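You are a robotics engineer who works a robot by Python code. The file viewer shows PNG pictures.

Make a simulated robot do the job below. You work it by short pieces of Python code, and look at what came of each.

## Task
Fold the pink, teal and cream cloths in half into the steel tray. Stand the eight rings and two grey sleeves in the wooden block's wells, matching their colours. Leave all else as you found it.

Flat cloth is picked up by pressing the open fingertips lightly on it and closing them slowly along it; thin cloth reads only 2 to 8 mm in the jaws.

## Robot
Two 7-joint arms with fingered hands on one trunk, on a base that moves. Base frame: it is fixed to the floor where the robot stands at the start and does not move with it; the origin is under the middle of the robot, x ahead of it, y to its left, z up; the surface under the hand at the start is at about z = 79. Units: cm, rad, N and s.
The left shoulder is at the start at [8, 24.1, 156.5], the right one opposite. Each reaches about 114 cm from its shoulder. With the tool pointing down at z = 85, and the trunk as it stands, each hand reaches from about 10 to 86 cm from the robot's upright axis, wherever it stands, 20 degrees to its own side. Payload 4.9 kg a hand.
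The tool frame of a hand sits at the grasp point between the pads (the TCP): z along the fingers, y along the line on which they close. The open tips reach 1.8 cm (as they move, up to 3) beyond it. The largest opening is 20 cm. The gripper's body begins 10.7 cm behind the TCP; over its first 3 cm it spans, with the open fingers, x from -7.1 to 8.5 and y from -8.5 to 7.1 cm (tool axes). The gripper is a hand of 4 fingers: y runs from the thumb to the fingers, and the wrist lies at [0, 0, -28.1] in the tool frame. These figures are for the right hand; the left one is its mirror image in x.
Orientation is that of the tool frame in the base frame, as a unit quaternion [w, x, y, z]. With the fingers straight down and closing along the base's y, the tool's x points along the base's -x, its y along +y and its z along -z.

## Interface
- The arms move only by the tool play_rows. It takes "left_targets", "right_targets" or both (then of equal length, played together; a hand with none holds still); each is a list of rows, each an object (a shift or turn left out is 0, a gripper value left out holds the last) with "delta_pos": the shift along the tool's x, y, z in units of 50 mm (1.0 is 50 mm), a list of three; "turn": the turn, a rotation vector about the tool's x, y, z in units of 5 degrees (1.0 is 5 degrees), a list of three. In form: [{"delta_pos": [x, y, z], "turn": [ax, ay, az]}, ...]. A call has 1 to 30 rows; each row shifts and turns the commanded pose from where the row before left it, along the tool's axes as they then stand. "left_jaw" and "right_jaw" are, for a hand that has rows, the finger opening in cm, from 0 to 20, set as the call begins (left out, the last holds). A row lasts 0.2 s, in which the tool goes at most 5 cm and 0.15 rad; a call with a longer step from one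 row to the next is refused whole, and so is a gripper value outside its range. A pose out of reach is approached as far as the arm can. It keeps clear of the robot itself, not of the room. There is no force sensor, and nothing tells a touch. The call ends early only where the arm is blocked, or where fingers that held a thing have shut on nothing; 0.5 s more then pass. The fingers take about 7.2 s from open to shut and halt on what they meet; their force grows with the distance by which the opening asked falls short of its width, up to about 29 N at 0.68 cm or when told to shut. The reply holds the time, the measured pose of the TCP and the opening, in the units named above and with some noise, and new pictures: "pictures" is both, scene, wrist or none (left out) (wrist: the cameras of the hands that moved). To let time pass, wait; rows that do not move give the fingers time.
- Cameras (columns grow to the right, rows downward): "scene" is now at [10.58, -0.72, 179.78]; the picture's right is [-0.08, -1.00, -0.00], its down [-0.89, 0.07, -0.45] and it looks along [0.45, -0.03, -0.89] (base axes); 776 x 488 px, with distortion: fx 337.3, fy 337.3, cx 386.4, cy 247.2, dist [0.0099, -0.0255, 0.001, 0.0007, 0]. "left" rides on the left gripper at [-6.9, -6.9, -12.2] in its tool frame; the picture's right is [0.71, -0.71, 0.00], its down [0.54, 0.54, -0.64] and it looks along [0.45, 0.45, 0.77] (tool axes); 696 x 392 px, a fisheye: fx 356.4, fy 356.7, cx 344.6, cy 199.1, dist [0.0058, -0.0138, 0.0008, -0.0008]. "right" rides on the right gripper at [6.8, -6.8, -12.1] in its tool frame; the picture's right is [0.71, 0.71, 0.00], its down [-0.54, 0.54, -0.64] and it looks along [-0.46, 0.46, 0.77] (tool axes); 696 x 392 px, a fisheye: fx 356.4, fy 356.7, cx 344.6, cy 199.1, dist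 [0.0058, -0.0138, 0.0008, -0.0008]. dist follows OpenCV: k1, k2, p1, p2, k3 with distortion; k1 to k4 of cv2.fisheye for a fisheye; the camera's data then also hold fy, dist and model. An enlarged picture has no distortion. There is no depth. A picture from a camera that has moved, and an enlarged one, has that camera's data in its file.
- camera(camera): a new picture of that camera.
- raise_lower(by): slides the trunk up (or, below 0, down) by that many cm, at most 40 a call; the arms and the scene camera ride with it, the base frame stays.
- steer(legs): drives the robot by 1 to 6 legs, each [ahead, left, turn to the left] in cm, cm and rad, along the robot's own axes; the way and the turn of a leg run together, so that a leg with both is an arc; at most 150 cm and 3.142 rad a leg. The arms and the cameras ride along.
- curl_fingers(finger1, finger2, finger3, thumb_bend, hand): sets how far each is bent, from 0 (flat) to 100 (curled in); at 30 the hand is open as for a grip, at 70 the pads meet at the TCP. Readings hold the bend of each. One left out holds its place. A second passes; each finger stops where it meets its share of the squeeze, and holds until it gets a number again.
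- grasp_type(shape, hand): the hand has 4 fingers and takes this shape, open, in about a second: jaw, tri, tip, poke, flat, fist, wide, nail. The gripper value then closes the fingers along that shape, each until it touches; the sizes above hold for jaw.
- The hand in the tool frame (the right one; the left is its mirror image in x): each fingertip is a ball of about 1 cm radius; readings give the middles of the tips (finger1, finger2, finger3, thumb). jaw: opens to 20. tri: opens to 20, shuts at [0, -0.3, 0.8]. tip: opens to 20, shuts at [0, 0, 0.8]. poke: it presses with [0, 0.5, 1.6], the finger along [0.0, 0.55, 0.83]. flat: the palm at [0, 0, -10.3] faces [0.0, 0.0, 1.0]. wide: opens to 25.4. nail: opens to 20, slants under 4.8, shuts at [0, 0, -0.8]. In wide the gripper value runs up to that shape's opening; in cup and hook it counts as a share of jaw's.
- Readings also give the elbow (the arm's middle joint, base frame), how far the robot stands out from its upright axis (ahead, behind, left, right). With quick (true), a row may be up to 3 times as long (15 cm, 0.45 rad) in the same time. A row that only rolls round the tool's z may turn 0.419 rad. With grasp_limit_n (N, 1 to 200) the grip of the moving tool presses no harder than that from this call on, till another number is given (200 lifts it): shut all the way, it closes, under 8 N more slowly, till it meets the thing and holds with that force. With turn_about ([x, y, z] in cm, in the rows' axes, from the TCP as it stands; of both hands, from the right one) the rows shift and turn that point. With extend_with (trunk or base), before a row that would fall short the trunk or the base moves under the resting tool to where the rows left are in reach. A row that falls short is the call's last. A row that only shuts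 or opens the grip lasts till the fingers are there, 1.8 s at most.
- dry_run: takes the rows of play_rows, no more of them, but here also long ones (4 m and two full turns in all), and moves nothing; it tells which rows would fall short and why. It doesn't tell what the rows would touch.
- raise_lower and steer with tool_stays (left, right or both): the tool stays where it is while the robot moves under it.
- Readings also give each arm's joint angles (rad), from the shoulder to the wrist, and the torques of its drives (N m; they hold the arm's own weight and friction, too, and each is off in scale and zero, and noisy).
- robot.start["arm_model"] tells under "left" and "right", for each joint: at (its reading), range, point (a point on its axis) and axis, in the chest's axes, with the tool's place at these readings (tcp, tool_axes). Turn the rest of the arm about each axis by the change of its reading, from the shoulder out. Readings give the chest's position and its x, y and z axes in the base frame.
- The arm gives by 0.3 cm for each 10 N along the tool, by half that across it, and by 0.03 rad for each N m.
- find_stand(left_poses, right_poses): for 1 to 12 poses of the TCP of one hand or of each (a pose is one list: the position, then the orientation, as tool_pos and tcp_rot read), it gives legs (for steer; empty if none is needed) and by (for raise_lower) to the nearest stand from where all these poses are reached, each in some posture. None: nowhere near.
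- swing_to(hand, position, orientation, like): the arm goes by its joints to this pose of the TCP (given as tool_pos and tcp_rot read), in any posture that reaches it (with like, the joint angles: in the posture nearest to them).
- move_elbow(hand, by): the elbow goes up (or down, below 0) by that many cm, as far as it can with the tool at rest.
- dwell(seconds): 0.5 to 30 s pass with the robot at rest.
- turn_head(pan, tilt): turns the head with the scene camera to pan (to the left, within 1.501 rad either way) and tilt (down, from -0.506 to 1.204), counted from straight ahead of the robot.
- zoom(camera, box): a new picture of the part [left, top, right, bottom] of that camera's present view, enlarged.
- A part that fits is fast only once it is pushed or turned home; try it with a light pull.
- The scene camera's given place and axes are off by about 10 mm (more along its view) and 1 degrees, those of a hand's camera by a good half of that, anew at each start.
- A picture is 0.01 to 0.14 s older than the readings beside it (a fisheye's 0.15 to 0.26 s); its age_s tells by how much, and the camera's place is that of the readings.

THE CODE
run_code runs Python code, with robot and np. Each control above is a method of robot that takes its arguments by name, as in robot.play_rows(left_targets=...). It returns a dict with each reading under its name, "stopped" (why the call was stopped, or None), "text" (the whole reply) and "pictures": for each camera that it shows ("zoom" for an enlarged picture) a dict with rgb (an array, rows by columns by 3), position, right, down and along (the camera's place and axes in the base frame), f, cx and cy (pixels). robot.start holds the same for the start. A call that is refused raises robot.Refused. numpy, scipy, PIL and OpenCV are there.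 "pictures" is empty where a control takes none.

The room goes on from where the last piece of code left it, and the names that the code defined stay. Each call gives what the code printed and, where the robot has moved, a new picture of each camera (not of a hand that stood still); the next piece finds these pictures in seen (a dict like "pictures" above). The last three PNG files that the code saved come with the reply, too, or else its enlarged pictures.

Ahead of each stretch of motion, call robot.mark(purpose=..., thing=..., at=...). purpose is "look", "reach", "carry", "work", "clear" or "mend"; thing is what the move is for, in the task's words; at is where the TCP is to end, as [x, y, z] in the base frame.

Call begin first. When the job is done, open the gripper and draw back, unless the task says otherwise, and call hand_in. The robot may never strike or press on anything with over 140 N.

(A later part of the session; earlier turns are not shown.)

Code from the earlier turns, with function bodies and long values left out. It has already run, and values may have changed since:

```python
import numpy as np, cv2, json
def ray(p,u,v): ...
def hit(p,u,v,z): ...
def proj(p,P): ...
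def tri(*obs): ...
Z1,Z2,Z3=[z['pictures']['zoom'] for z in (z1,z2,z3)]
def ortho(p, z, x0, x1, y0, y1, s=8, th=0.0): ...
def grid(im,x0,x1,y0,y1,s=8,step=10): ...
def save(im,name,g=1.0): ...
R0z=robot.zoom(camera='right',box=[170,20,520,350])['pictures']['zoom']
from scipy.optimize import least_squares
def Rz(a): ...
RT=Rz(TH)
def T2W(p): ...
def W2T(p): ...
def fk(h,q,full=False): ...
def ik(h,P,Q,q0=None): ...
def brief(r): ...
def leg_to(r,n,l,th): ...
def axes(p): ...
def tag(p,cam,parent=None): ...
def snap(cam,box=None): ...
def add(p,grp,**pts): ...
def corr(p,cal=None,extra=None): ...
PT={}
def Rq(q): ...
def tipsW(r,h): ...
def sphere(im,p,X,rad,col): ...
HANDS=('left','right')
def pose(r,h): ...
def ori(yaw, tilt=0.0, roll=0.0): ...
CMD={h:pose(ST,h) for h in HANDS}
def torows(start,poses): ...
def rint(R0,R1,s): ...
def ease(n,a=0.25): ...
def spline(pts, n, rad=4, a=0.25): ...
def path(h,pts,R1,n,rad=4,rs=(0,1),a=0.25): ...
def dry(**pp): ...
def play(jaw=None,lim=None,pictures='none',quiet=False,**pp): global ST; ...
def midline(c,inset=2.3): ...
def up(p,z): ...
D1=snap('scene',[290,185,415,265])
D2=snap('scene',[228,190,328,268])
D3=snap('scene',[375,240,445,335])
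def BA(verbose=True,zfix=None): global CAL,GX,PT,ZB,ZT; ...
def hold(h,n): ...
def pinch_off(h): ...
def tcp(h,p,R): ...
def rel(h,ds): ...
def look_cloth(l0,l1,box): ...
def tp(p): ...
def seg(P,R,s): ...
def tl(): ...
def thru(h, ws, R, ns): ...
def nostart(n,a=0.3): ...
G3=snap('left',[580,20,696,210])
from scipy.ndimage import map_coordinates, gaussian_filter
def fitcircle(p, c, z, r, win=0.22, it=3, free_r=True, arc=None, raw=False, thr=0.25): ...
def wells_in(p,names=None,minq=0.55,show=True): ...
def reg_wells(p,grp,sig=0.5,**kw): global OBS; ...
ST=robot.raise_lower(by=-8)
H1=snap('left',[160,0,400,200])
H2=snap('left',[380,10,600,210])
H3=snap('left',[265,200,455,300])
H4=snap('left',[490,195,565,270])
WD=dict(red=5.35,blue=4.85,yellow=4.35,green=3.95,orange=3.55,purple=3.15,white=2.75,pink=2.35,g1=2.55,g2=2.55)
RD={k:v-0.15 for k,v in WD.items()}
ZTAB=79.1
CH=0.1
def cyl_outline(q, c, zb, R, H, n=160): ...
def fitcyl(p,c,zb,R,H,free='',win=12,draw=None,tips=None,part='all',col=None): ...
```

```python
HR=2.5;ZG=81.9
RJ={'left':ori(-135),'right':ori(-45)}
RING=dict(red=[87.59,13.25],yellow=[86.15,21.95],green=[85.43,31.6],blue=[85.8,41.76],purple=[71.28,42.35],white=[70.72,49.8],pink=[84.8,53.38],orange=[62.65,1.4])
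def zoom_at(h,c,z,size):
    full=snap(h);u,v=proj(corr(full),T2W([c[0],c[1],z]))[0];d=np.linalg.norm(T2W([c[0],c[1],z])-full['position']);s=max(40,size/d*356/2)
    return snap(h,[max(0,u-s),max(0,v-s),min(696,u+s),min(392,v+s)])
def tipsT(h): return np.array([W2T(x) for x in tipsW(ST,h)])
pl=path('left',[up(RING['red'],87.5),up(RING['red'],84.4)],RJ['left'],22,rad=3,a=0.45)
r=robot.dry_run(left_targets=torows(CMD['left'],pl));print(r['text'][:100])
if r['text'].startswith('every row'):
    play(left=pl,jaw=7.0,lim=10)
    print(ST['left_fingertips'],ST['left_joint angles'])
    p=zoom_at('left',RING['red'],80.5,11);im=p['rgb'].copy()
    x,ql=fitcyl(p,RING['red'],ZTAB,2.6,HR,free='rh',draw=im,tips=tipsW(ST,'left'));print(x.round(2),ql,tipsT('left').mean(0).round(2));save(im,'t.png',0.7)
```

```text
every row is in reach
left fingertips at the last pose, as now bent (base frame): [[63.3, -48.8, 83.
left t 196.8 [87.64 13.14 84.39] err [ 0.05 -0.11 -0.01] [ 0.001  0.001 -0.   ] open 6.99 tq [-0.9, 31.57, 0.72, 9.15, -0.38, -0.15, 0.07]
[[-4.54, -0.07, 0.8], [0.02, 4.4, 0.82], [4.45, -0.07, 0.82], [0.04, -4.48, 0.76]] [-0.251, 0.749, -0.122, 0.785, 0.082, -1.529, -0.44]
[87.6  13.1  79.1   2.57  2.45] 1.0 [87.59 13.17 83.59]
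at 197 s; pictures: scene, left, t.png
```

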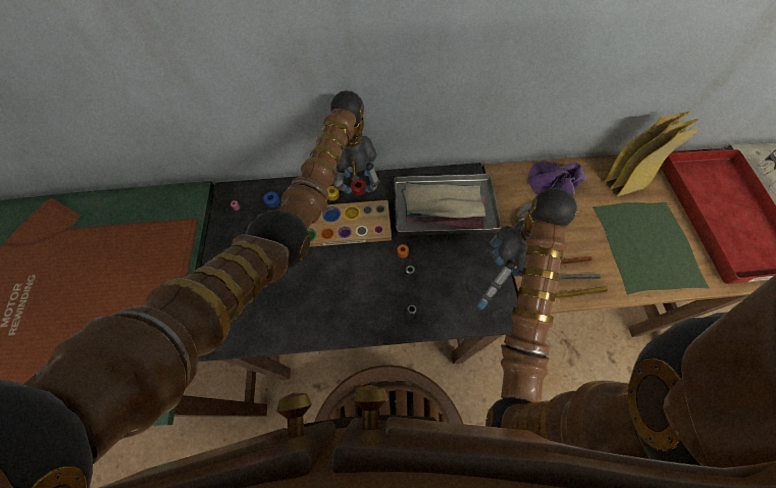

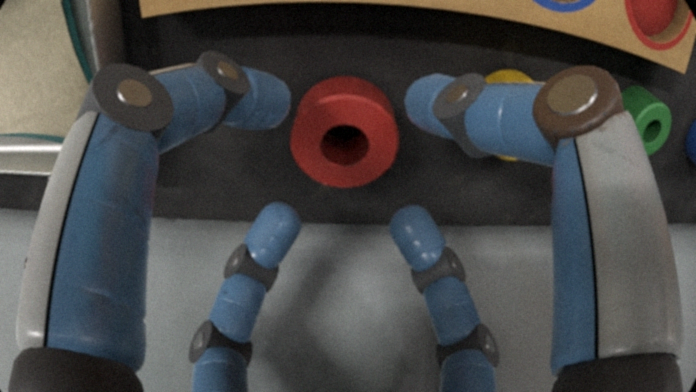

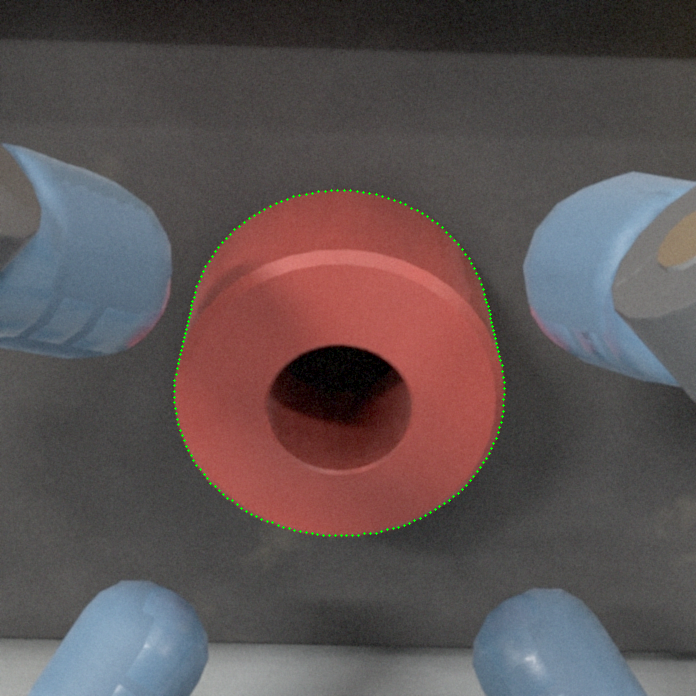

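```python
c=np.array([87.58,13.16])
play(left=path('left',[up(c,ZG)],RJ['left'],4,a=0.45))
play(left=hold('left',2),jaw=0,lim=10)
print(ST['left_fingertips'],ST['left_bend'],tipsT('left').round(2).tolist())
p=zoom_at('left',c,80.5,11);im=p['rgb'].copy()
x,ql=fitcyl(p,c,ZTAB,2.6,HR,free='rh',draw=im,tips=tipsW(ST,'left'));print(x.round(2),ql,tipsT('left').mean(0).round(2));save(im,'t.png',0.7)
```

```text
left t 197.9 [87.66 13.12 81.84] err [ 0.08 -0.04 -0.06] [ 0.003  0.003 -0.   ] open 6.99 tq [-1.27, 31.44, 1.7, 8.39, -0.27, -0.19, 0.1]
left t 199.7 [87.66 13.12 81.84] err [ 0.08 -0.04 -0.06] [ 0.001  0.001 -0.   ] open 4.66 tq [-1.23, 32.09, 0.91, 9.37, -0.24, 0.01, 0.1]
[[-3.21, 0.11, 0.78], [0.06, 3.32, 0.85], [3.48, 0.02, 0.67], [-0.06, -3.33, 0.83]] [61.0, 61.0, 61.0, 61.0] [[85.47, 10.78, 81.06], [90.05, 10.82, 80.98], [90.14, 15.57, 81.17], [85.27, 15.44, 81.02]]
[87.76 13.19 79.1   2.59  2.49] 0.46 [87.73 13.15 81.06]
at 200 s; pictures: scene, left, t.png
```

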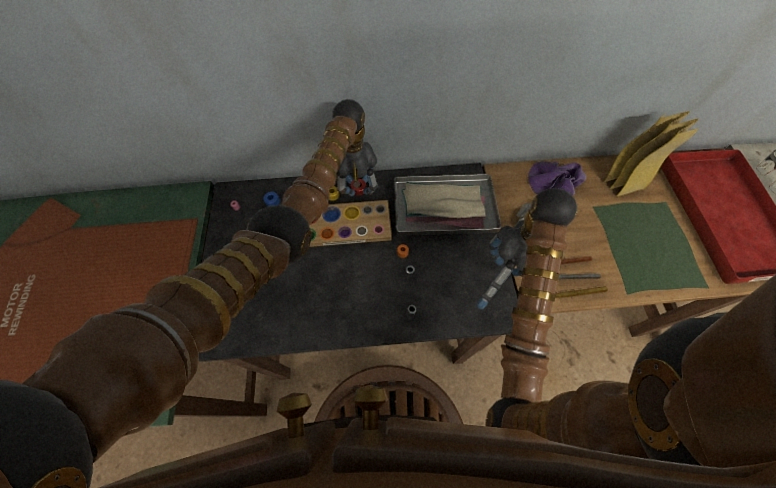

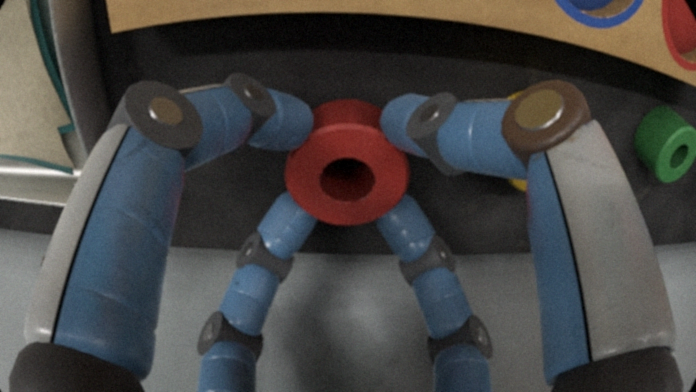

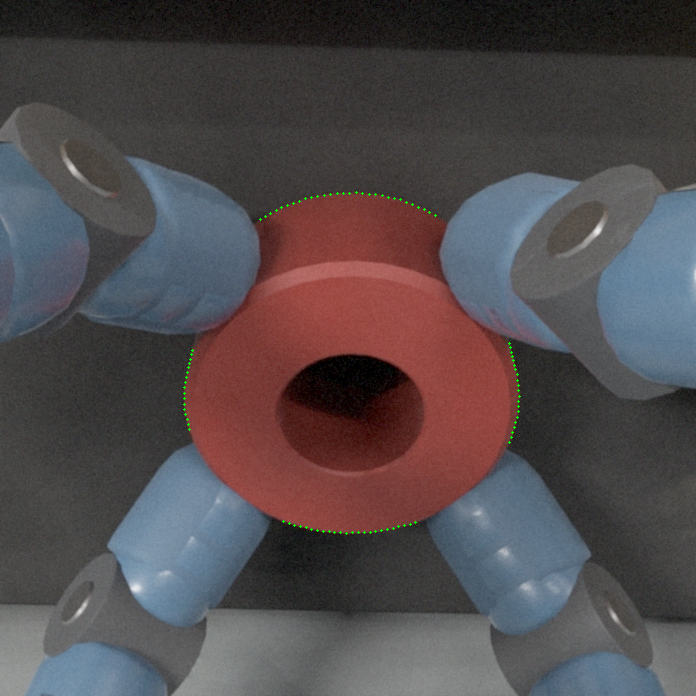

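```python
GR={}
def note_grip(h,k,c,H=2.5):
    p=zoom_at(h,c,ZTAB+H/2,max(9,RD[k]+6,H+6))
    x,ql=fitcyl(p,tipsT(h).mean(0),ZTAB,RD[k]/2-0.01,H,tips=tipsW(ST,h))
    P,R=pose(ST,h);GR[h]=dict(k=k,H=H,off=np.array([x[0],x[1],ZTAB])-P)
    print('grip',k,'off',GR[h]['off'].round(2),'q',ql,'tips',(tipsT(h).mean(0)-P).round(2),'open',ST[h+'_opening'])
def edge_offset(p,circles,win=0.25,draw=None,tips=None):
    q=corr(p);im=p.setdefault('sm',gaussian_filter(p['rgb'].astype(float),(1,1,0)));H,W=im.shape[:2]
    t=np.linspace(0,2*np.pi,150,endpoint=False);D=np.c_[np.cos(t),np.sin(t)]
    C=np.vstack([c+D*r for c,r in circles]);N=np.vstack([D]*len(circles));d=np.zeros(2)
    for it,w in enumerate((win,0.1,0.06)):
        o=np.linspace(-w,w,41);P=(C+d)[:,None]+N[:,None]*o[None,:,None]
        uv=proj(q,np.c_[P.reshape(-1,2),np.full(P.size//2,ZB)]@RT.T).reshape(-1,41,2)
        ok=((uv[...,0]>1)&(uv[...,0]<W-2)&(uv[...,1]>1)&(uv[...,1]<H-2)).all(1)
        v=np.stack([map_coordinates(im[...,j],[uv[...,1],uv[...,0]],order=1,mode='nearest') for j in range(3)],-1)
        g=np.linalg.norm(np.gradient(gaussian_filter(v,(0,1.2,0)),axis=1),axis=2);g[:,[0,1,-2,-1]]=0
        j=g.argmax(1);ok&=(j>2)&(j<38)
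        out=v[:,-3:].mean(1)   # bare wood must lie outside the painted rim
        ok&=(out[:,0]>out[:,1])&(out[:,1]>out[:,2])&(out[:,0]/(out[:,2]+1)>1.2)&(out[:,0]/(out[:,2]+1)<2.4)&(out[:,0]/(out[:,1]+1)<1.5)&(out[:,0]/(out[:,1]+1)>1.1)
        con=np.linalg.norm(v[np.arange(len(j)),np.clip(j+5*(it+1),0,40)]-v[np.arange(len(j)),np.clip(j-5*(it+1),0,40)],axis=1);ok&=con>9
        if ok.sum()<8: return None,0
        e=o[j][ok]+N[ok]@d
        s=least_squares(lambda y:N[ok]@y-e,d,loss='cauchy',f_scale=0.015);d=s.x
    inl=np.abs(s.fun)<0.03
    if draw is not None:
        for (a_,b_),i in zip(uv[np.arange(len(j)),j][ok],inl): cv2.circle(draw,(int(round(a_)),int(round(b_))),1,(0,255,255) if i else (255,0,255),-1)
    return d,int(inl.sum())
WP={k:W2T(PT['w_'+k])[:2] for k in WD}
def check(h,well):
    g=GR[h];P,R=pose(ST,h);b=P+g['off'];k=g['k']
    p=zoom_at(h,b,b[2]+g['H']/2-0.5,max(11,RD[k]+8,g['H']+8));im=p['rgb'].copy()
    x,ql=fitcyl(p,b,b[2],RD[k]/2-0.01,g['H'],tips=tipsW(ST,h),draw=im,win=8)
    xl,qlo=fitcyl(p,b,b[2],RD[k]/2-0.01,g['H'],tips=tipsW(ST,h),part='low',win=8)
    xz,qz=fitcyl(p,b,b[2],RD[k]/2-0.01,g['H'],tips=tipsW(ST,h),free='z',win=8)
    d1,n1=edge_offset(p,[(WP[well],WD[well]/2+0.46)],draw=im)
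    d2,n2=edge_offset(p,[(WP[w],WD[w]/2+0.46) for w in WD if np.linalg.norm(WP[w]-WP[well])<8.6])
    print('ring',x[:2].round(2),ql,'low',xl[:2].round(2),qlo,'free z',xz[:3].round(2),'expected',b.round(2))
    print('well',None if d1 is None else (WP[well]+d1).round(2),n1,'with neighbours',None if d2 is None else (WP[well]+d2).round(2),n2)
    save(im,'t.png',0.75)
    d=d1 if n1>=35 else d2
    e=WP[well]+d-x[:2];print('shift needed',e.round(2));return e
def carry(h,well,via=None,zt=86.3,n=None,hov=0.6):
    g=GR[h];P0=CMD[h][0];err=pose(ST,h)[0]-P0
    E=np.r_[WP[well],ZB+hov]-g['off']
    pts=[up(P0,zt)]+([up(v,zt) for v in via] if via else [])+[up(E,zt),E]
    L=sum(np.linalg.norm(b_-a_) for a_,b_ in zip([P0]+pts[:-1],pts));n=n or int(np.clip(5+L/3.2,9,24))
    pl=path(h,pts,RJ[h],n,rad=2.5,a=0.35)
    r=robot.dry_run(**{h+'_targets':torows(CMD[h],pl)})
    assert r['text'].startswith('every row'),r['text']
    robot.mark(purpose='carry',thing=NAME[g['k']],at=T2W(E-[0,0,1.5]).tolist())
    play(**{h:pl})
NAME={k:k+' ring' for k in RD};NAME['g1']=NAME['g2']='grey sleeve'
note_grip('left','red',c)
carry('left','red');e=check('left','red')
```

```text
grip red off [ 0.1   0.07 -2.74] q 0.46 tips [ 0.07  0.03 -0.78] open 4.66
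left t 203.3 [77.46 29.19 84.5 ] err [ 0.03  0.01 -0.16] [ 0.001  0.001 -0.   ] open 4.66 tq [-2.04, 24.07, 0.76, 10.03, -0.21, -0.22, 0.19]
ring [77.53 29.25] 0.47 low [77.52 29.25] 0.16 free z [77.53 29.25 81.76] expected [77.56 29.26 81.76]
well [77.49 29.28] 42 with neighbours [77.49 29.28] 133
shift needed [-0.03  0.03]
at 203 s; pictures: scene, left, t.png
```

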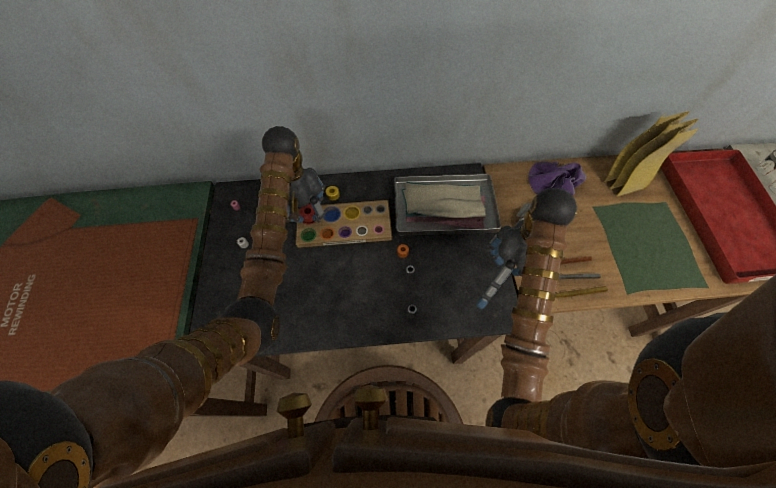

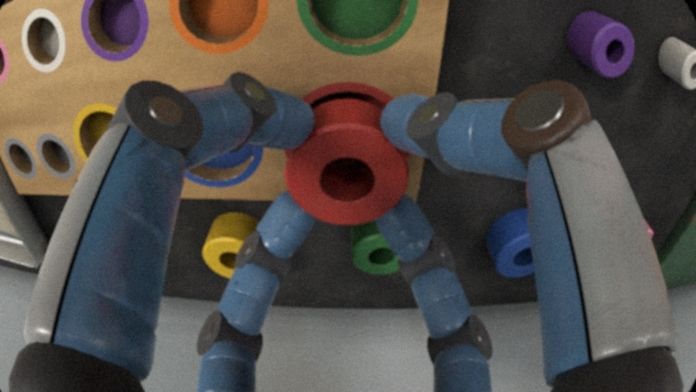

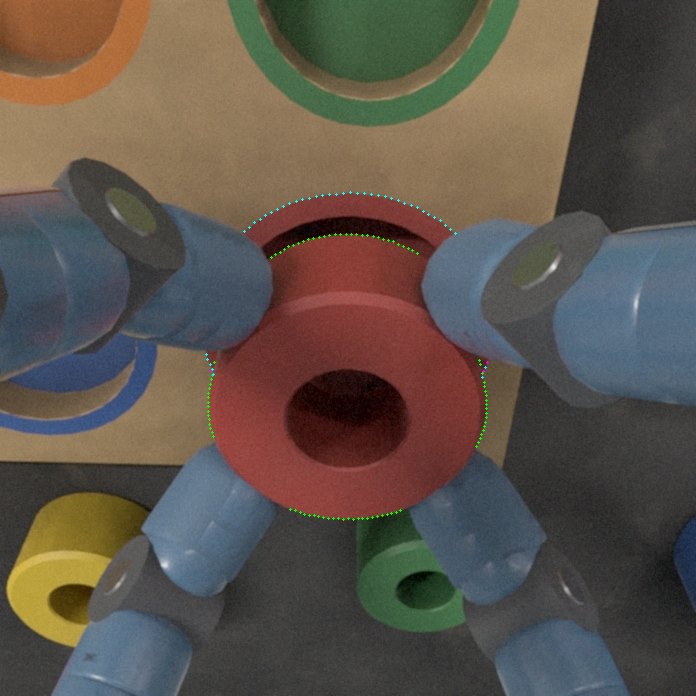

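```python
ZW=ZB-1.2
def insert(h,e,gap=0.28):
    g=GR[h];P,R=pose(ST,h);C=CMD[h][0];err0=P-C;t0=np.array(ST[h+'_fingertips'])[:,2].mean()
    dz=ZW+gap-(P[2]+g['off'][2]);sh=np.array([e[0],e[1],0]) if np.linalg.norm(e)>0.02 else np.zeros(3)
    rows=([(C+sh,CMD[h][1])] if np.linalg.norm(sh)>0.06 else [])+[(C+sh+[0,0,dz*x],CMD[h][1]) for x in ease(5,0.45)]
    play(**{h:rows})
    P,R=pose(ST,h);b=P+g['off'];k=g['k']
    p=zoom_at(h,b,b[2]+g['H']/2,max(11,RD[k]+8,g['H']+8));im=p['rgb'].copy()
    # the part above the block, as a shorter cylinder
    xz,qz=fitcyl(p,b,ZB,RD[k]/2-0.01,b[2]+g['H']-ZB,tips=tipsW(ST,h),free='h',win=8,draw=im);save(im,'t.png',0.75)
    dzerr=(P-CMD[h][0])[2]-err0[2];dt=np.array(ST[h+'_fingertips'])[:,2].mean()-t0
    print('top at',round(ZB+xz[4],2),'expected',round(b[2]+g['H'],2),xz[:2].round(2),qz,'z lag',round(dzerr,2),'tips moved',round(dt,2))
    return dzerr<0.15 and abs(dt)<0.15 and ZB+xz[4]<ZW+g['H']+0.65
ok=insert('left',e);print(ok)
```

```text
left t 204.6 [77.45 29.14 83.22] err [ 0.04 -0.08 -0.08] [ 0.001  0.001 -0.   ] open 4.66 tq [-2.26, 23.89, 1.24, 9.36, -0.22, 0.07, 0.17]
top at 83.08 expected 82.98 [77.44 29.22] 0.34 z lag 0.08 tips moved 0.0
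True
at 205 s; pictures: scene, left, t.png
```

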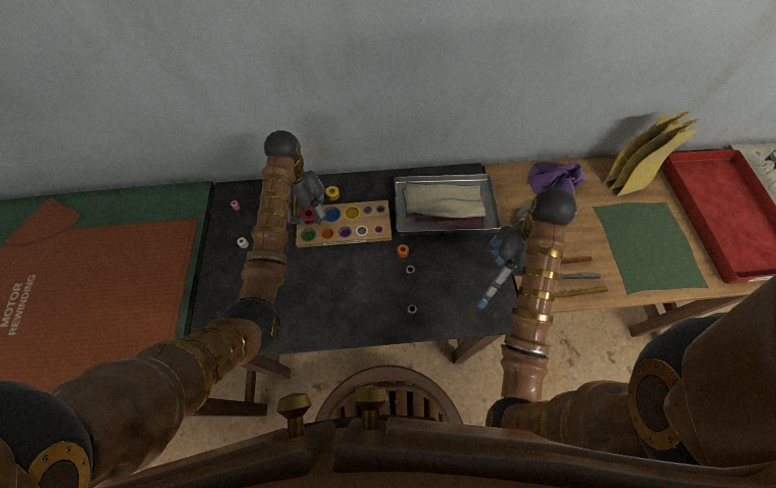

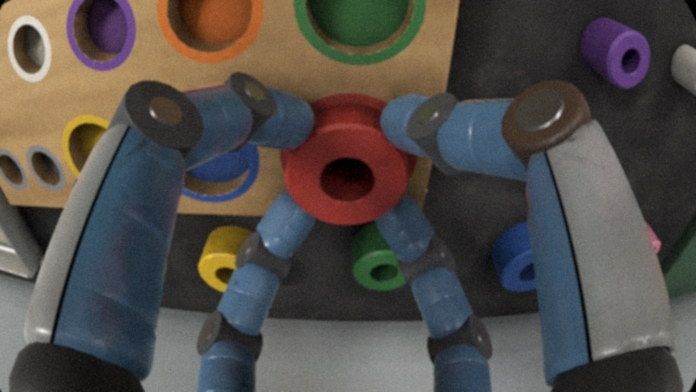

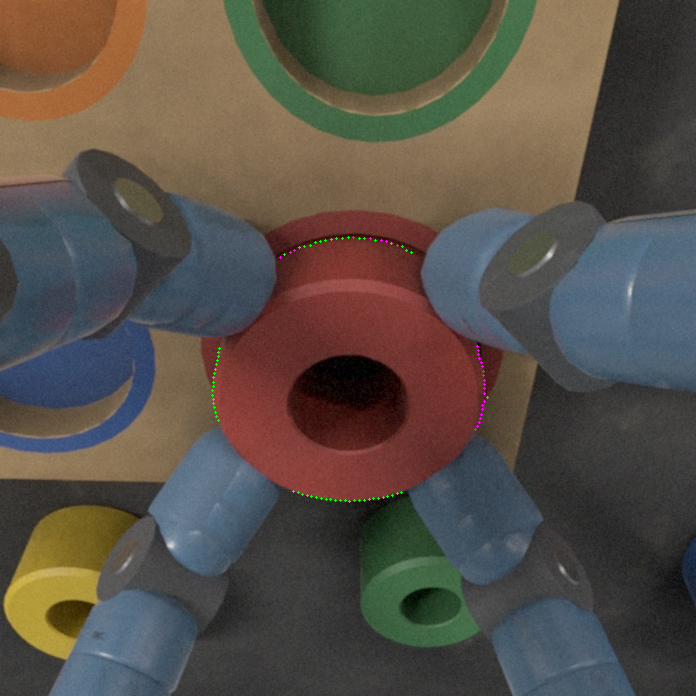

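```python
def release(h,well,nxt=None,op=None,zt=85.6):
    g=GR[h];k=g['k'];P0,R=CMD[h];E=up(P0,zt)
    if nxt is not None:
        d=np.array(nxt[:2])-P0[:2];E[:2]+=d/np.linalg.norm(d)*1.0
    robot.mark(purpose='clear',thing=NAME[k],at=T2W(E).tolist())
    play(**{h:hold(h,1)+path(h,[up(P0,zt-0.5),E],R,4,rad=0.6,a=0.4)},jaw=op or RD[k]+0.9)
    seat(h,k,well,g['H'])
def seat(h,k,well,H=2.5):
    p=zoom_at(h,WP[well],ZB+0.8,max(11,RD[k]+8));im=p['rgb'].copy()
    xz,qz=fitcyl(p,WP[well],ZB,RD[k]/2-0.01,ZW+H-ZB,tips=tipsW(ST,h),free='h',win=10,draw=im);save(im,'seat.png',0.75)
    print('seat',k,'top',round(ZB+xz[4],2),'off',(xz[:2]-WP[well]).round(2),qz)
release('left','red',RING['green'])
```

```text
left t 206.8 [78.36 29.51 85.5 ] err [ 0.   0.  -0.1] [ 0.001  0.001 -0.   ] open 6.1 tq [-1.18, 23.97, 0.69, 9.34, -0.2, -0.21, 0.05]
seat red top 83.07 off [0.01 0.15] 0.58
at 207 s; pictures: scene, left, seat.png
```

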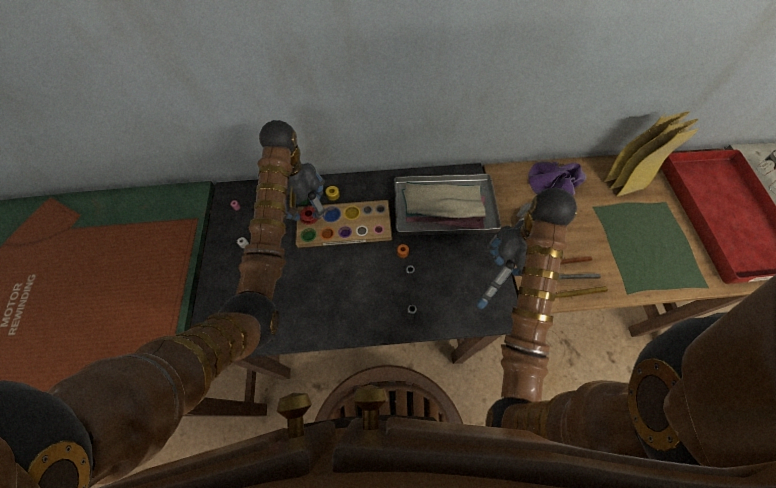

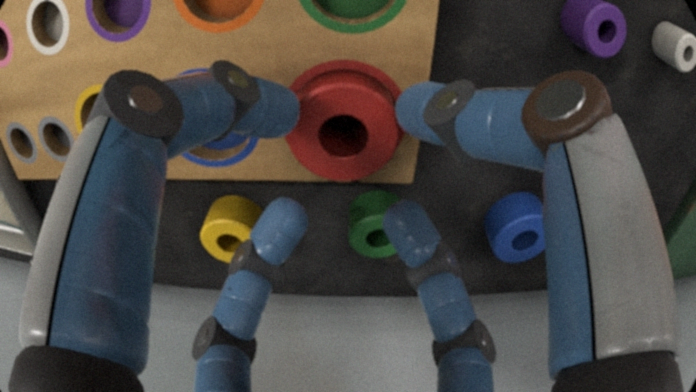

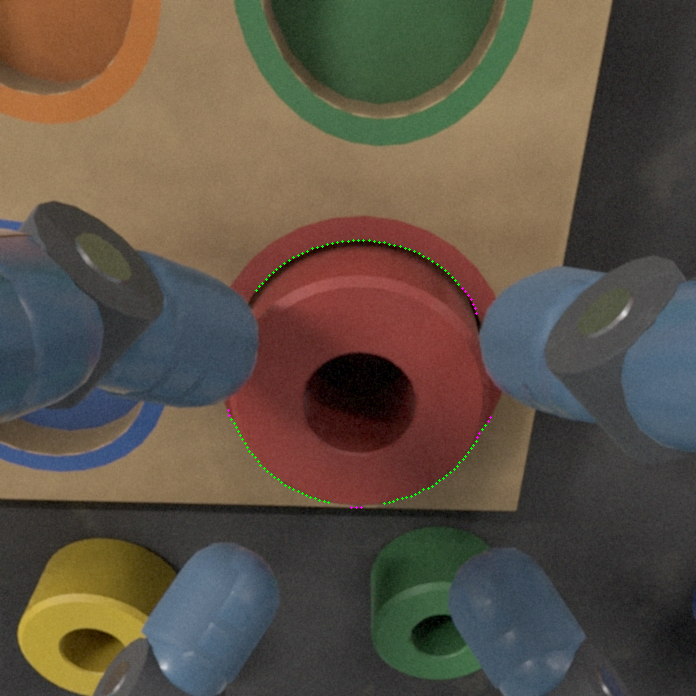

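```python
BORE={}
for k,p in(('red',H3),('yellow',H3),('green',H4),('blue',D2),('purple',D2),('white',D2),('pink',D2),('orange',D3)):
    best=None
    for r0 in(0.4,0.5,0.6,0.7,0.8,0.9,1.0):
        f=fitcircle(p,RING[k],ZTAB+2.5,r0,win=0.22)
        if f and (best is None or f[2]>best[2]) and f[1]<RD[k]/2-0.3: best=f
    BORE[k]=best[1];print(k,(best[0]-RING[k]).round(2),round(2*best[1],2),round(best[2],2))
def seat(h,k,well,H=2.5,p=None):
    zt=ZW+H
    if p is None: p=zoom_at(h,WP[well],ZB+0.8,max(13,RD[k]+9));save(p['rgb'],'seat.png',0.75)
    d,n_=edge_offset(p,[(WP[w],WD[w]/2+0.46) for w in WD if np.linalg.norm(WP[w]-WP[well])<8.6])
    c=WP[well]+(d if d is not None else 0);f=fitcircle(p,c,zt,BORE[k],win=0.3)
    if f is None: print('seat',k,'no bore fit');return
    o=W2T(corr(p)['position']);v=(f[0]-o[:2])/(o[2]-zt);dz=float((f[0]-c)@v/(v@v))
    print('seat',k,'top',round(zt+dz,2),'side off',(f[0]-v*dz-c).round(2),'bore',round(2*f[1],2),round(f[2],2),n_)
seat('left','red','red')
```

```text
red [-0.01 -0.  ] 2.25 0.98
yellow [-0. -0.] 1.82 0.97
green [-0.01 -0.  ] 1.65 0.99
blue [-0.03 -0.17] 2.04 0.95
purple [-0.04 -0.15] 1.31 1.0
white [-0.05 -0.03] 1.01 0.56
pink [-0.02 -0.15] 0.93 0.98
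orange [-0.01  0.  ] 1.48 0.98
seat red top 82.93 side off [-0.   -0.03] bore 2.3 0.93 167
at 207 s; pictures: seat.png
```

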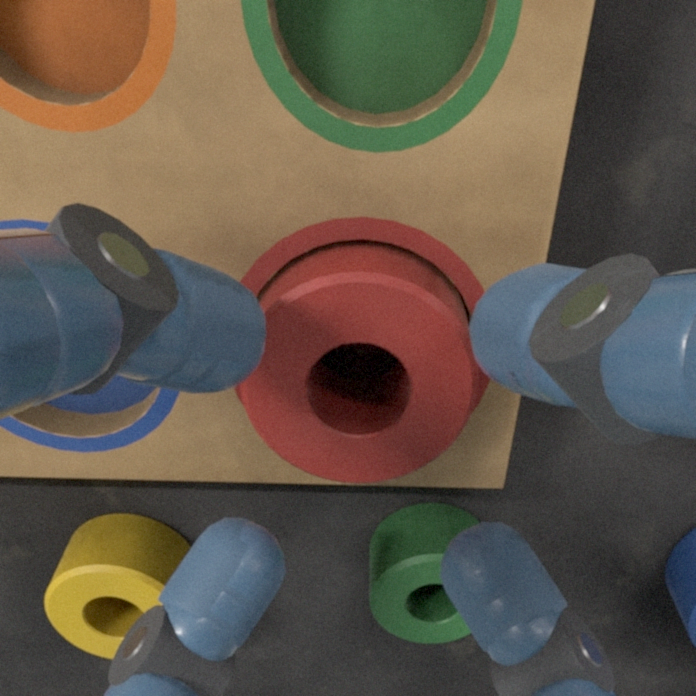

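```python
for p,ks in((H1,['yellow','white','pink','g1','g2']),(H2,['red','blue','orange']),(D1,['red','blue','yellow','green'])):
    o=W2T(corr(p)['position'])
    for k in ks:
        top=fitcircle(p,WP[k],ZB,WD[k]/2+0.46,win=0.27);c=top[0]
        a0=np.degrees(np.arctan2(c[1]-o[1],c[0]-o[0]))
        f=fitcircle(p,c,ZB-1.1,WD[k]/2,win=0.15,free_r=False,arc=(a0-45,a0+45))
        if f is None: continue
        v=(f[0]-o[:2])/(o[2]-ZB+1.1);print(k,p['cam'],'depth',round(1.1-float((f[0]-c)@v/(v@v)),2),round(f[2],2))
```

```text
yellow left depth 1.11 0.96
white left depth 1.07 0.99
pink left depth 1.06 0.71
g1 left depth 1.08 0.84
g2 left depth 1.08 0.78
red left depth 1.09 0.97
blue left depth 1.1 1.0
orange left depth 1.08 0.96
red scene depth 1.12 0.99
blue scene depth 1.12 0.99
yellow scene depth 1.14 0.94
green scene depth 1.11 1.0
at 207 s; pictures: none, as the robot has not moved
```

```python
ZW=ZB-1.1
p=snap('left',[150,0,480,230])
for k in('green','orange','red'):
    f=fitcircle(p,WP[k],ZB,WD[k]/2+0.46,win=0.2,arc=(-70,70) if k!='red' else (130,230))
    if f: print(k,(f[0]-WP[k]).round(2),round(2*f[1]-WD[k],3),round(f[2],2))
p=zoom_at('left',WP['red'],82,9)
for z in(82.72,82.9):
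    f=fitcircle(p,WP['red'],z,1.125,win=0.3);g=fitcircle(p,f[0],z,2.5,win=0.06,arc=(140,220));k_=fitcircle(p,f[0],ZB,2.6,win=0.06,arc=(145,215),free_r=False);w_=fitcircle(p,WP['red'],ZB,2.675+0.46,win=0.2,arc=(145,215),free_r=False)
    print(z,'bore',f[0].round(2),round(2*f[1],3),'paint',w_[0].round(2))
s_=snap('scene',[290,195,345,245]);save(s_['rgb'],'z.png',0.75);seat('left','red','red',p=s_)
```

```text
green [0.12 0.17] 0.94 1.0
orange [0.12 0.14] 0.938 1.0
red [0.16 0.16] 0.941 1.0
82.72 bore [77.8 29.4] 2.296 paint [77.68 29.42]
82.9 bore [77.7 29.4] 2.267 paint [77.68 29.42]
seat red top 82.82 side off [ 0.01 -0.04] bore 2.27 0.98 336
at 207 s; pictures: z.png
```

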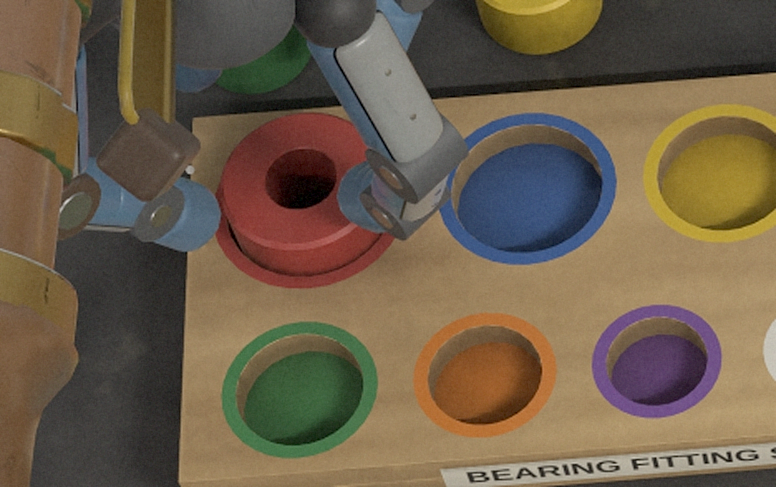

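```python
print('block now',edge_offset(s_,[(WP[w],WD[w]/2+0.46) for w in('green','orange','purple','blue')]),'before',edge_offset(D1,[(WP[w],WD[w]/2+0.46) for w in('green','orange','purple','blue')]))
def fetch(h,k,c,op=None,via=None,zt=85.8,zg=ZG,H=2.5,n=None):
    P0=CMD[h][0];pts=([up(v,zt) for v in via] if via else [])+[up(c,zt),up(c,zg)]
    L=sum(np.linalg.norm(b_-a_) for a_,b_ in zip([P0]+pts[:-1],pts));op=op or RD[k]+1.3
    n=n or int(np.clip(max(4+L/3.2,abs(ST[h+'_opening']-op)/0.56+4),8,28))
    pl=path(h,pts,RJ[h],n,rad=1.6,a=0.38,rs=(0,0.6))
    r=robot.dry_run(**{h+'_targets':torows(CMD[h],pl)});assert r['text'].startswith('every row'),r['text']
    robot.mark(purpose='reach',thing=NAME[k],at=T2W(up(c,zg)).tolist())
    play(**{h:pl},jaw=op,lim=10)
    p=zoom_at(h,c,ZTAB+H/2,max(9,RD[k]+6,H+6));im=p['rgb'].copy()
    x,ql=fitcyl(p,c,ZTAB,RD[k]/2-0.01,H,tips=tipsW(ST,h),draw=im,win=16);d=x[:2]-tipsT(h).mean(0)[:2];print('ring off',d.round(2),ql)
    if ST['stopped'] or np.linalg.norm(d)>0.4 or ql<0.25: save(im,'t.png',0.75);return False
    play(**{h:hold(h,2)},jaw=0,lim=10)
    note_grip(h,k,c,H);return ST[h+'_opening']>RD[k]-0.9
if fetch('left','green',RING['green'],op=5.0):
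    carry('left','green');e=check('left','green')
```

```text
block now (array([-0.02565132, -0.04549516]), 573) before (array([ 0.00224572, -0.05934867]), 456)
left t 208.8 [85.52 31.49 81.79] err [ 0.09 -0.11 -0.11] [ 0.001  0.001 -0.   ] open 4.92 tq [-1.53, 27.74, 1.03, 9.63, -0.37, 0.0, 0.09]
ring off [-0.21  0.06] 0.39
left t 210.4 [85.5  31.5  81.79] err [ 0.07 -0.1  -0.11] [ 0.001  0.001 -0.   ] open 3.22 tq [-1.65, 28.25, 0.85, 8.96, -0.27, -0.03, 0.05]
grip green off [-0.09 -0.03 -2.69] q 0.32 tips [-0.02 -0.04 -0.81] open 3.22
left t 212.9 [70.83 29.56 84.52] err [-0.   -0.04 -0.09] [ 0. -0. -0.] open 3.22 tq [-1.19, 19.86, 0.84, 8.62, -0.26, -0.01, 0.08]
ring [70.76 29.54] 0.32 low [70.76 29.54] 0.15 free z [70.76 29.54 81.84] expected [70.74 29.54 81.83]
well None 0 with neighbours [70.76 29.6 ] 5
shift needed [0.   0.06]
at 213 s; pictures: scene, left, t.png
```

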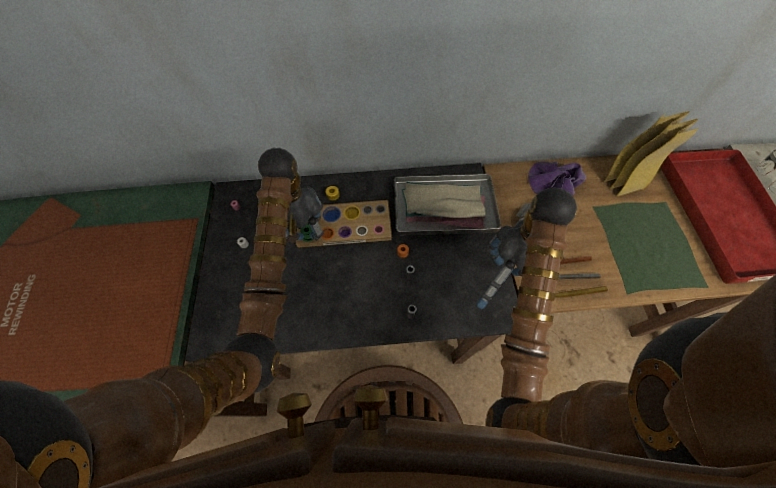

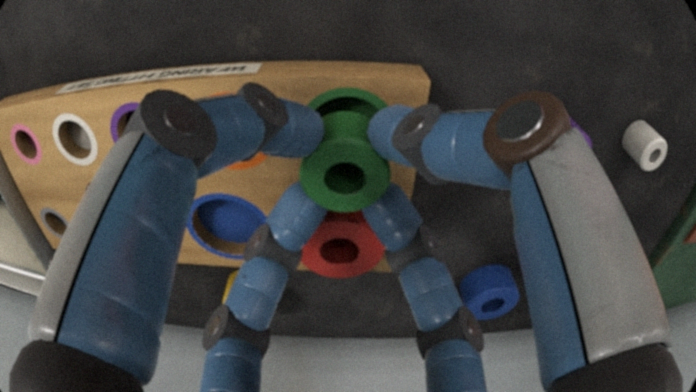

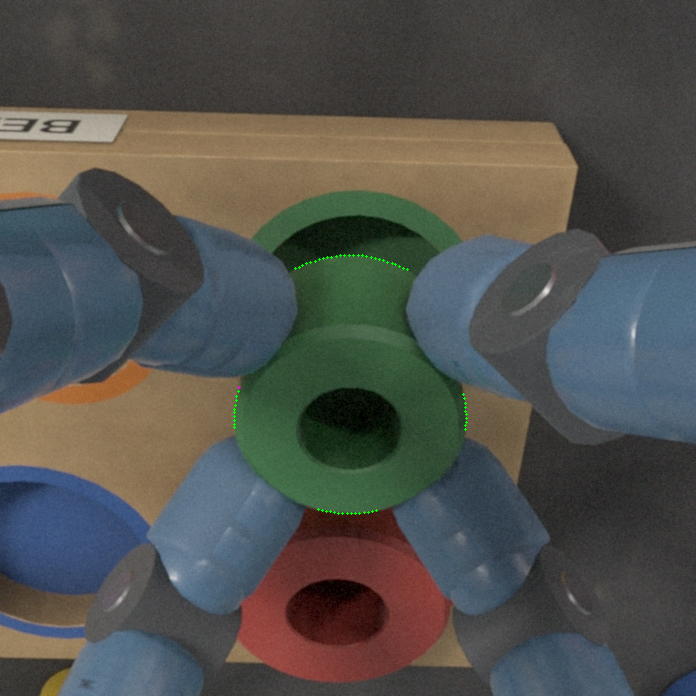

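```python
s_=snap('scene',[290,190,400,255]);save(s_['rgb'],'z.png',0.75)
for w in WD:
    best=None
    for dn in(-0.6,-0.4,-0.2,0,0.2):
        f=fitcircle(s_,WP[w]+[dn,0],ZB,WD[w]/2+0.46,win=0.2,free_r=False)
        if f and (best is None or f[2]>best[2]): best=f
    print(w,(best[0]-WP[w]).round(2),round(best[2],2))
```

```text
red [-0.08  0.14] 0.38
blue [-0.03 -0.05] 1.0
yellow [-0.03 -0.04] 1.0
green [-0.   -0.03] 0.39
orange [-0.01 -0.04] 0.82
purple [-0.   -0.04] 1.0
white [-0.   -0.04] 1.0
pink [ 0.01 -0.05] 1.0
g1 [-0.03 -0.04] 0.99
g2 [-0.02 -0.05] 1.0
at 213 s; pictures: z.png
```

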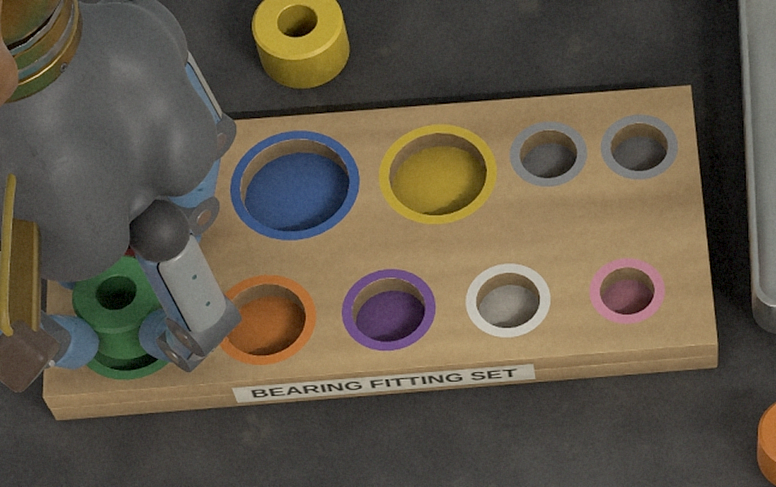

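```python
ST=robot.dwell(seconds=0.5);print(pose(ST,'left')[0].round(2))
e=check('left','green')
```

```text
[70.82 29.56 84.56]
ring [70.76 29.54] 0.32 low [70.75 29.54] 0.14 free z [70.74 29.54 81.89] expected [70.74 29.53 81.87]
well [70.74 29.62] 38 with neighbours [70.74 29.62] 76
shift needed [-0.02  0.08]
at 213 s; pictures: scene, t.png
```

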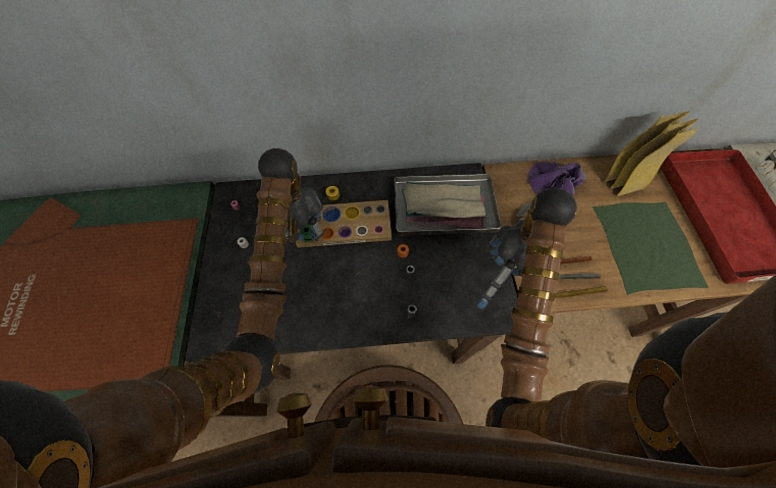

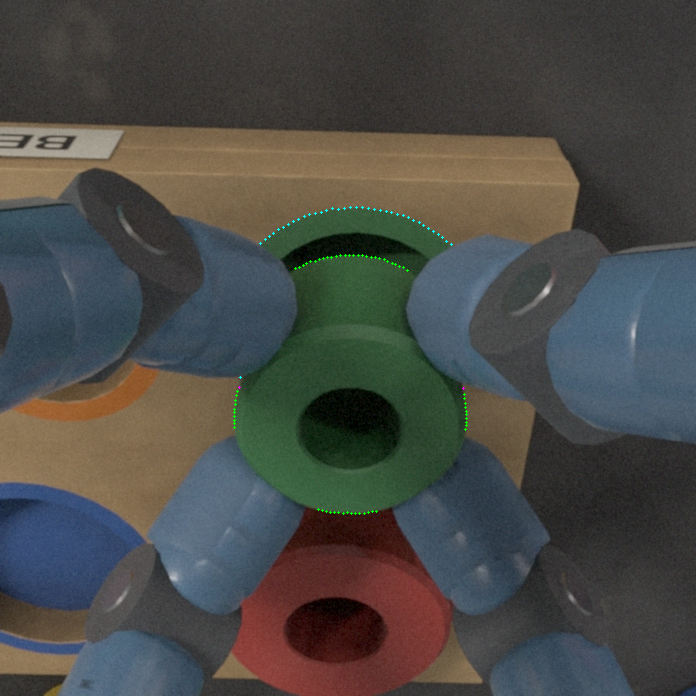

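```python
def settle():
    global ST
    ST=robot.dwell(seconds=0.5)
def insert(h,e,gap=0.22):
    g=GR[h];P,R=pose(ST,h);C=CMD[h][0];err0=P-C;t0=np.array(ST[h+'_fingertips'])[:,2].mean();k=g['k']
    def bore():
        P,R=pose(ST,h);b=P+g['off'];p=zoom_at(h,b,b[2]+g['H']/2,max(11,RD[k]+8,g['H']+8))
        f=fitcircle(p,b,b[2]+g['H'],BORE[k],win=0.3);return (None if f is None else f[0]-P[:2]),p
    b0,_=bore()
    dz=ZW+gap-(P[2]+g['off'][2]);sh=np.array([e[0],e[1],0]) if np.linalg.norm(e)>0.02 else np.zeros(3)
    rows=([(C+sh,CMD[h][1])] if np.linalg.norm(sh)>0.06 else [])+[(C+sh+[0,0,dz*x],CMD[h][1]) for x in ease(5,0.45)]
    play(**{h:rows});b1,p=bore();save(p['rgb'],'in.png',0.75)
    dzerr=(pose(ST,h)[0]-CMD[h][0])[2]-err0[2];dt=np.array(ST[h+'_fingertips'])[:,2].mean()-t0
    sl=None if b0 is None or b1 is None else (b1-b0).round(2)
    print('z lag',round(dzerr,2),'tips moved',round(dt,2),'slip in hand',sl)
    return dzerr<0.16 and abs(dt)<0.15 and sl is not None and np.linalg.norm(sl)<0.2 and not ST['stopped']
def release(h,well,nxt=None,op=None,zt=85.8):
    g=GR[h];k=g['k'];P0,R=CMD[h];E=up(P0,zt)
    if nxt is not None:
        d=np.array(nxt[:2])-P0[:2];E[:2]+=d/np.linalg.norm(d)*1.0
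    robot.mark(purpose='clear',thing=NAME[k],at=T2W(E).tolist())
    play(**{h:hold(h,1)+path(h,[up(P0,zt-0.5),E],R,4,rad=0.6,a=0.4)},jaw=op or RD[k]+0.9)
    seat(h,k,well,g['H'])
if insert('left',e): release('left','green',RING['purple'])
```

```text
left t 215.1 [70.83 29.66 83.21] err [ 0.01 -0.02  0.03] [ 0.004 -0.002  0.002] open 3.26 tq [-1.71, 17.98, 0.56, 7.57, -0.12, 0.08, 0.11]
z lag 0.08 tips moved 0.04 slip in hand [-0.02 -0.01]
left t 217.2 [70.85 30.67 85.73] err [-0.   -0.01 -0.07] [ 0. -0. -0.] open 4.74 tq [-1.05, 19.97, 1.22, 8.65, -0.16, -0.16, 0.13]
seat green top 82.92 side off [-0.   -0.03] bore 1.68 0.88 101
at 217 s; pictures: scene, left, in.png, seat.png
```

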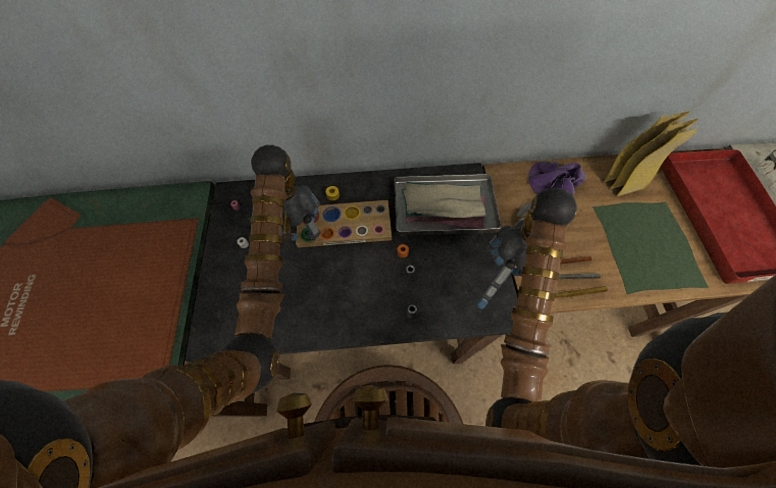

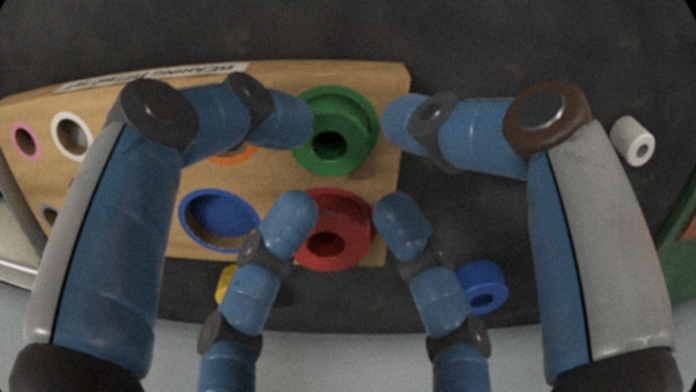

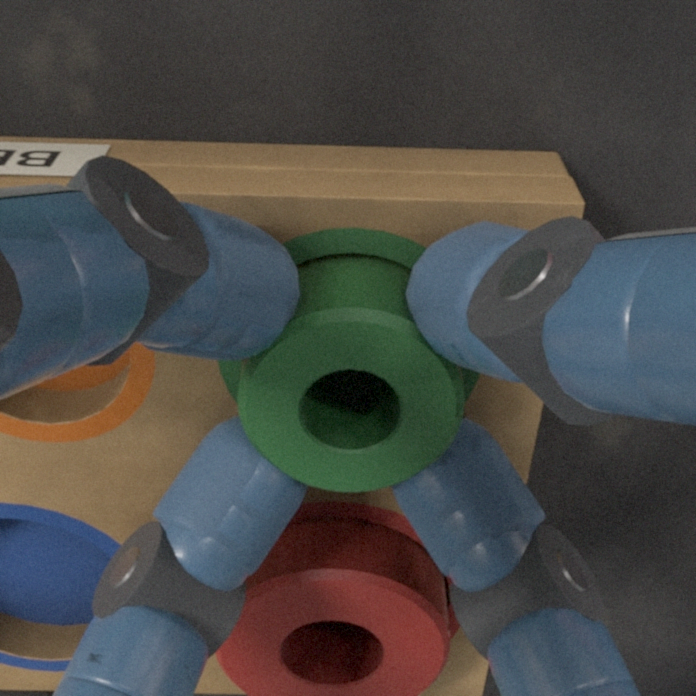

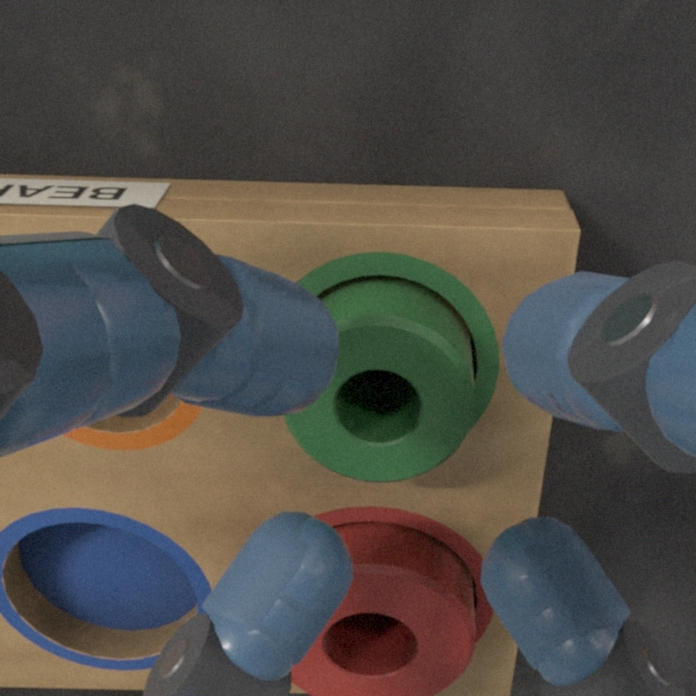

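```python
if fetch('left','purple',[71.27,42.3]):
    carry('left','purple');settle();e=check('left','purple')
```

```text
left t 219.2 [71.28 42.23 81.72] err [ 0.01 -0.07 -0.18] [ 0.     0.003 -0.   ] open 4.22 tq [-2.16, 19.83, 0.63, 9.36, -0.35, 0.04, 0.07]
ring off [-0.14  0.09] 0.49
left t 220.6 [71.28 42.22 81.74] err [ 0.01 -0.08 -0.16] [ 0. -0. -0.] open 2.63 tq [-1.72, 19.05, 0.38, 9.1, -0.24, -0.08, 0.11]
grip purple off [ 0.02  0.05 -2.64] q 0.17 tips [ 0.   -0.01 -0.78] open 2.63
left t 223.8 [70.5  18.22 84.43] err [-0.03 -0.12 -0.13] [-0.003  0.003 -0.   ] open 2.63 tq [-0.79, 20.75, 1.51, 9.11, -0.1, 0.01, 0.07]
ring [70.5  18.26] 0.18 low [70.5  18.25] 0.11 free z [70.47 18.27 81.86] expected [70.55 18.28 81.82]
well [70.54 18.42] 34 with neighbours [70.54 18.42] 237
shift needed [0.04 0.16]
at 224 s; pictures: scene, left, t.png
```

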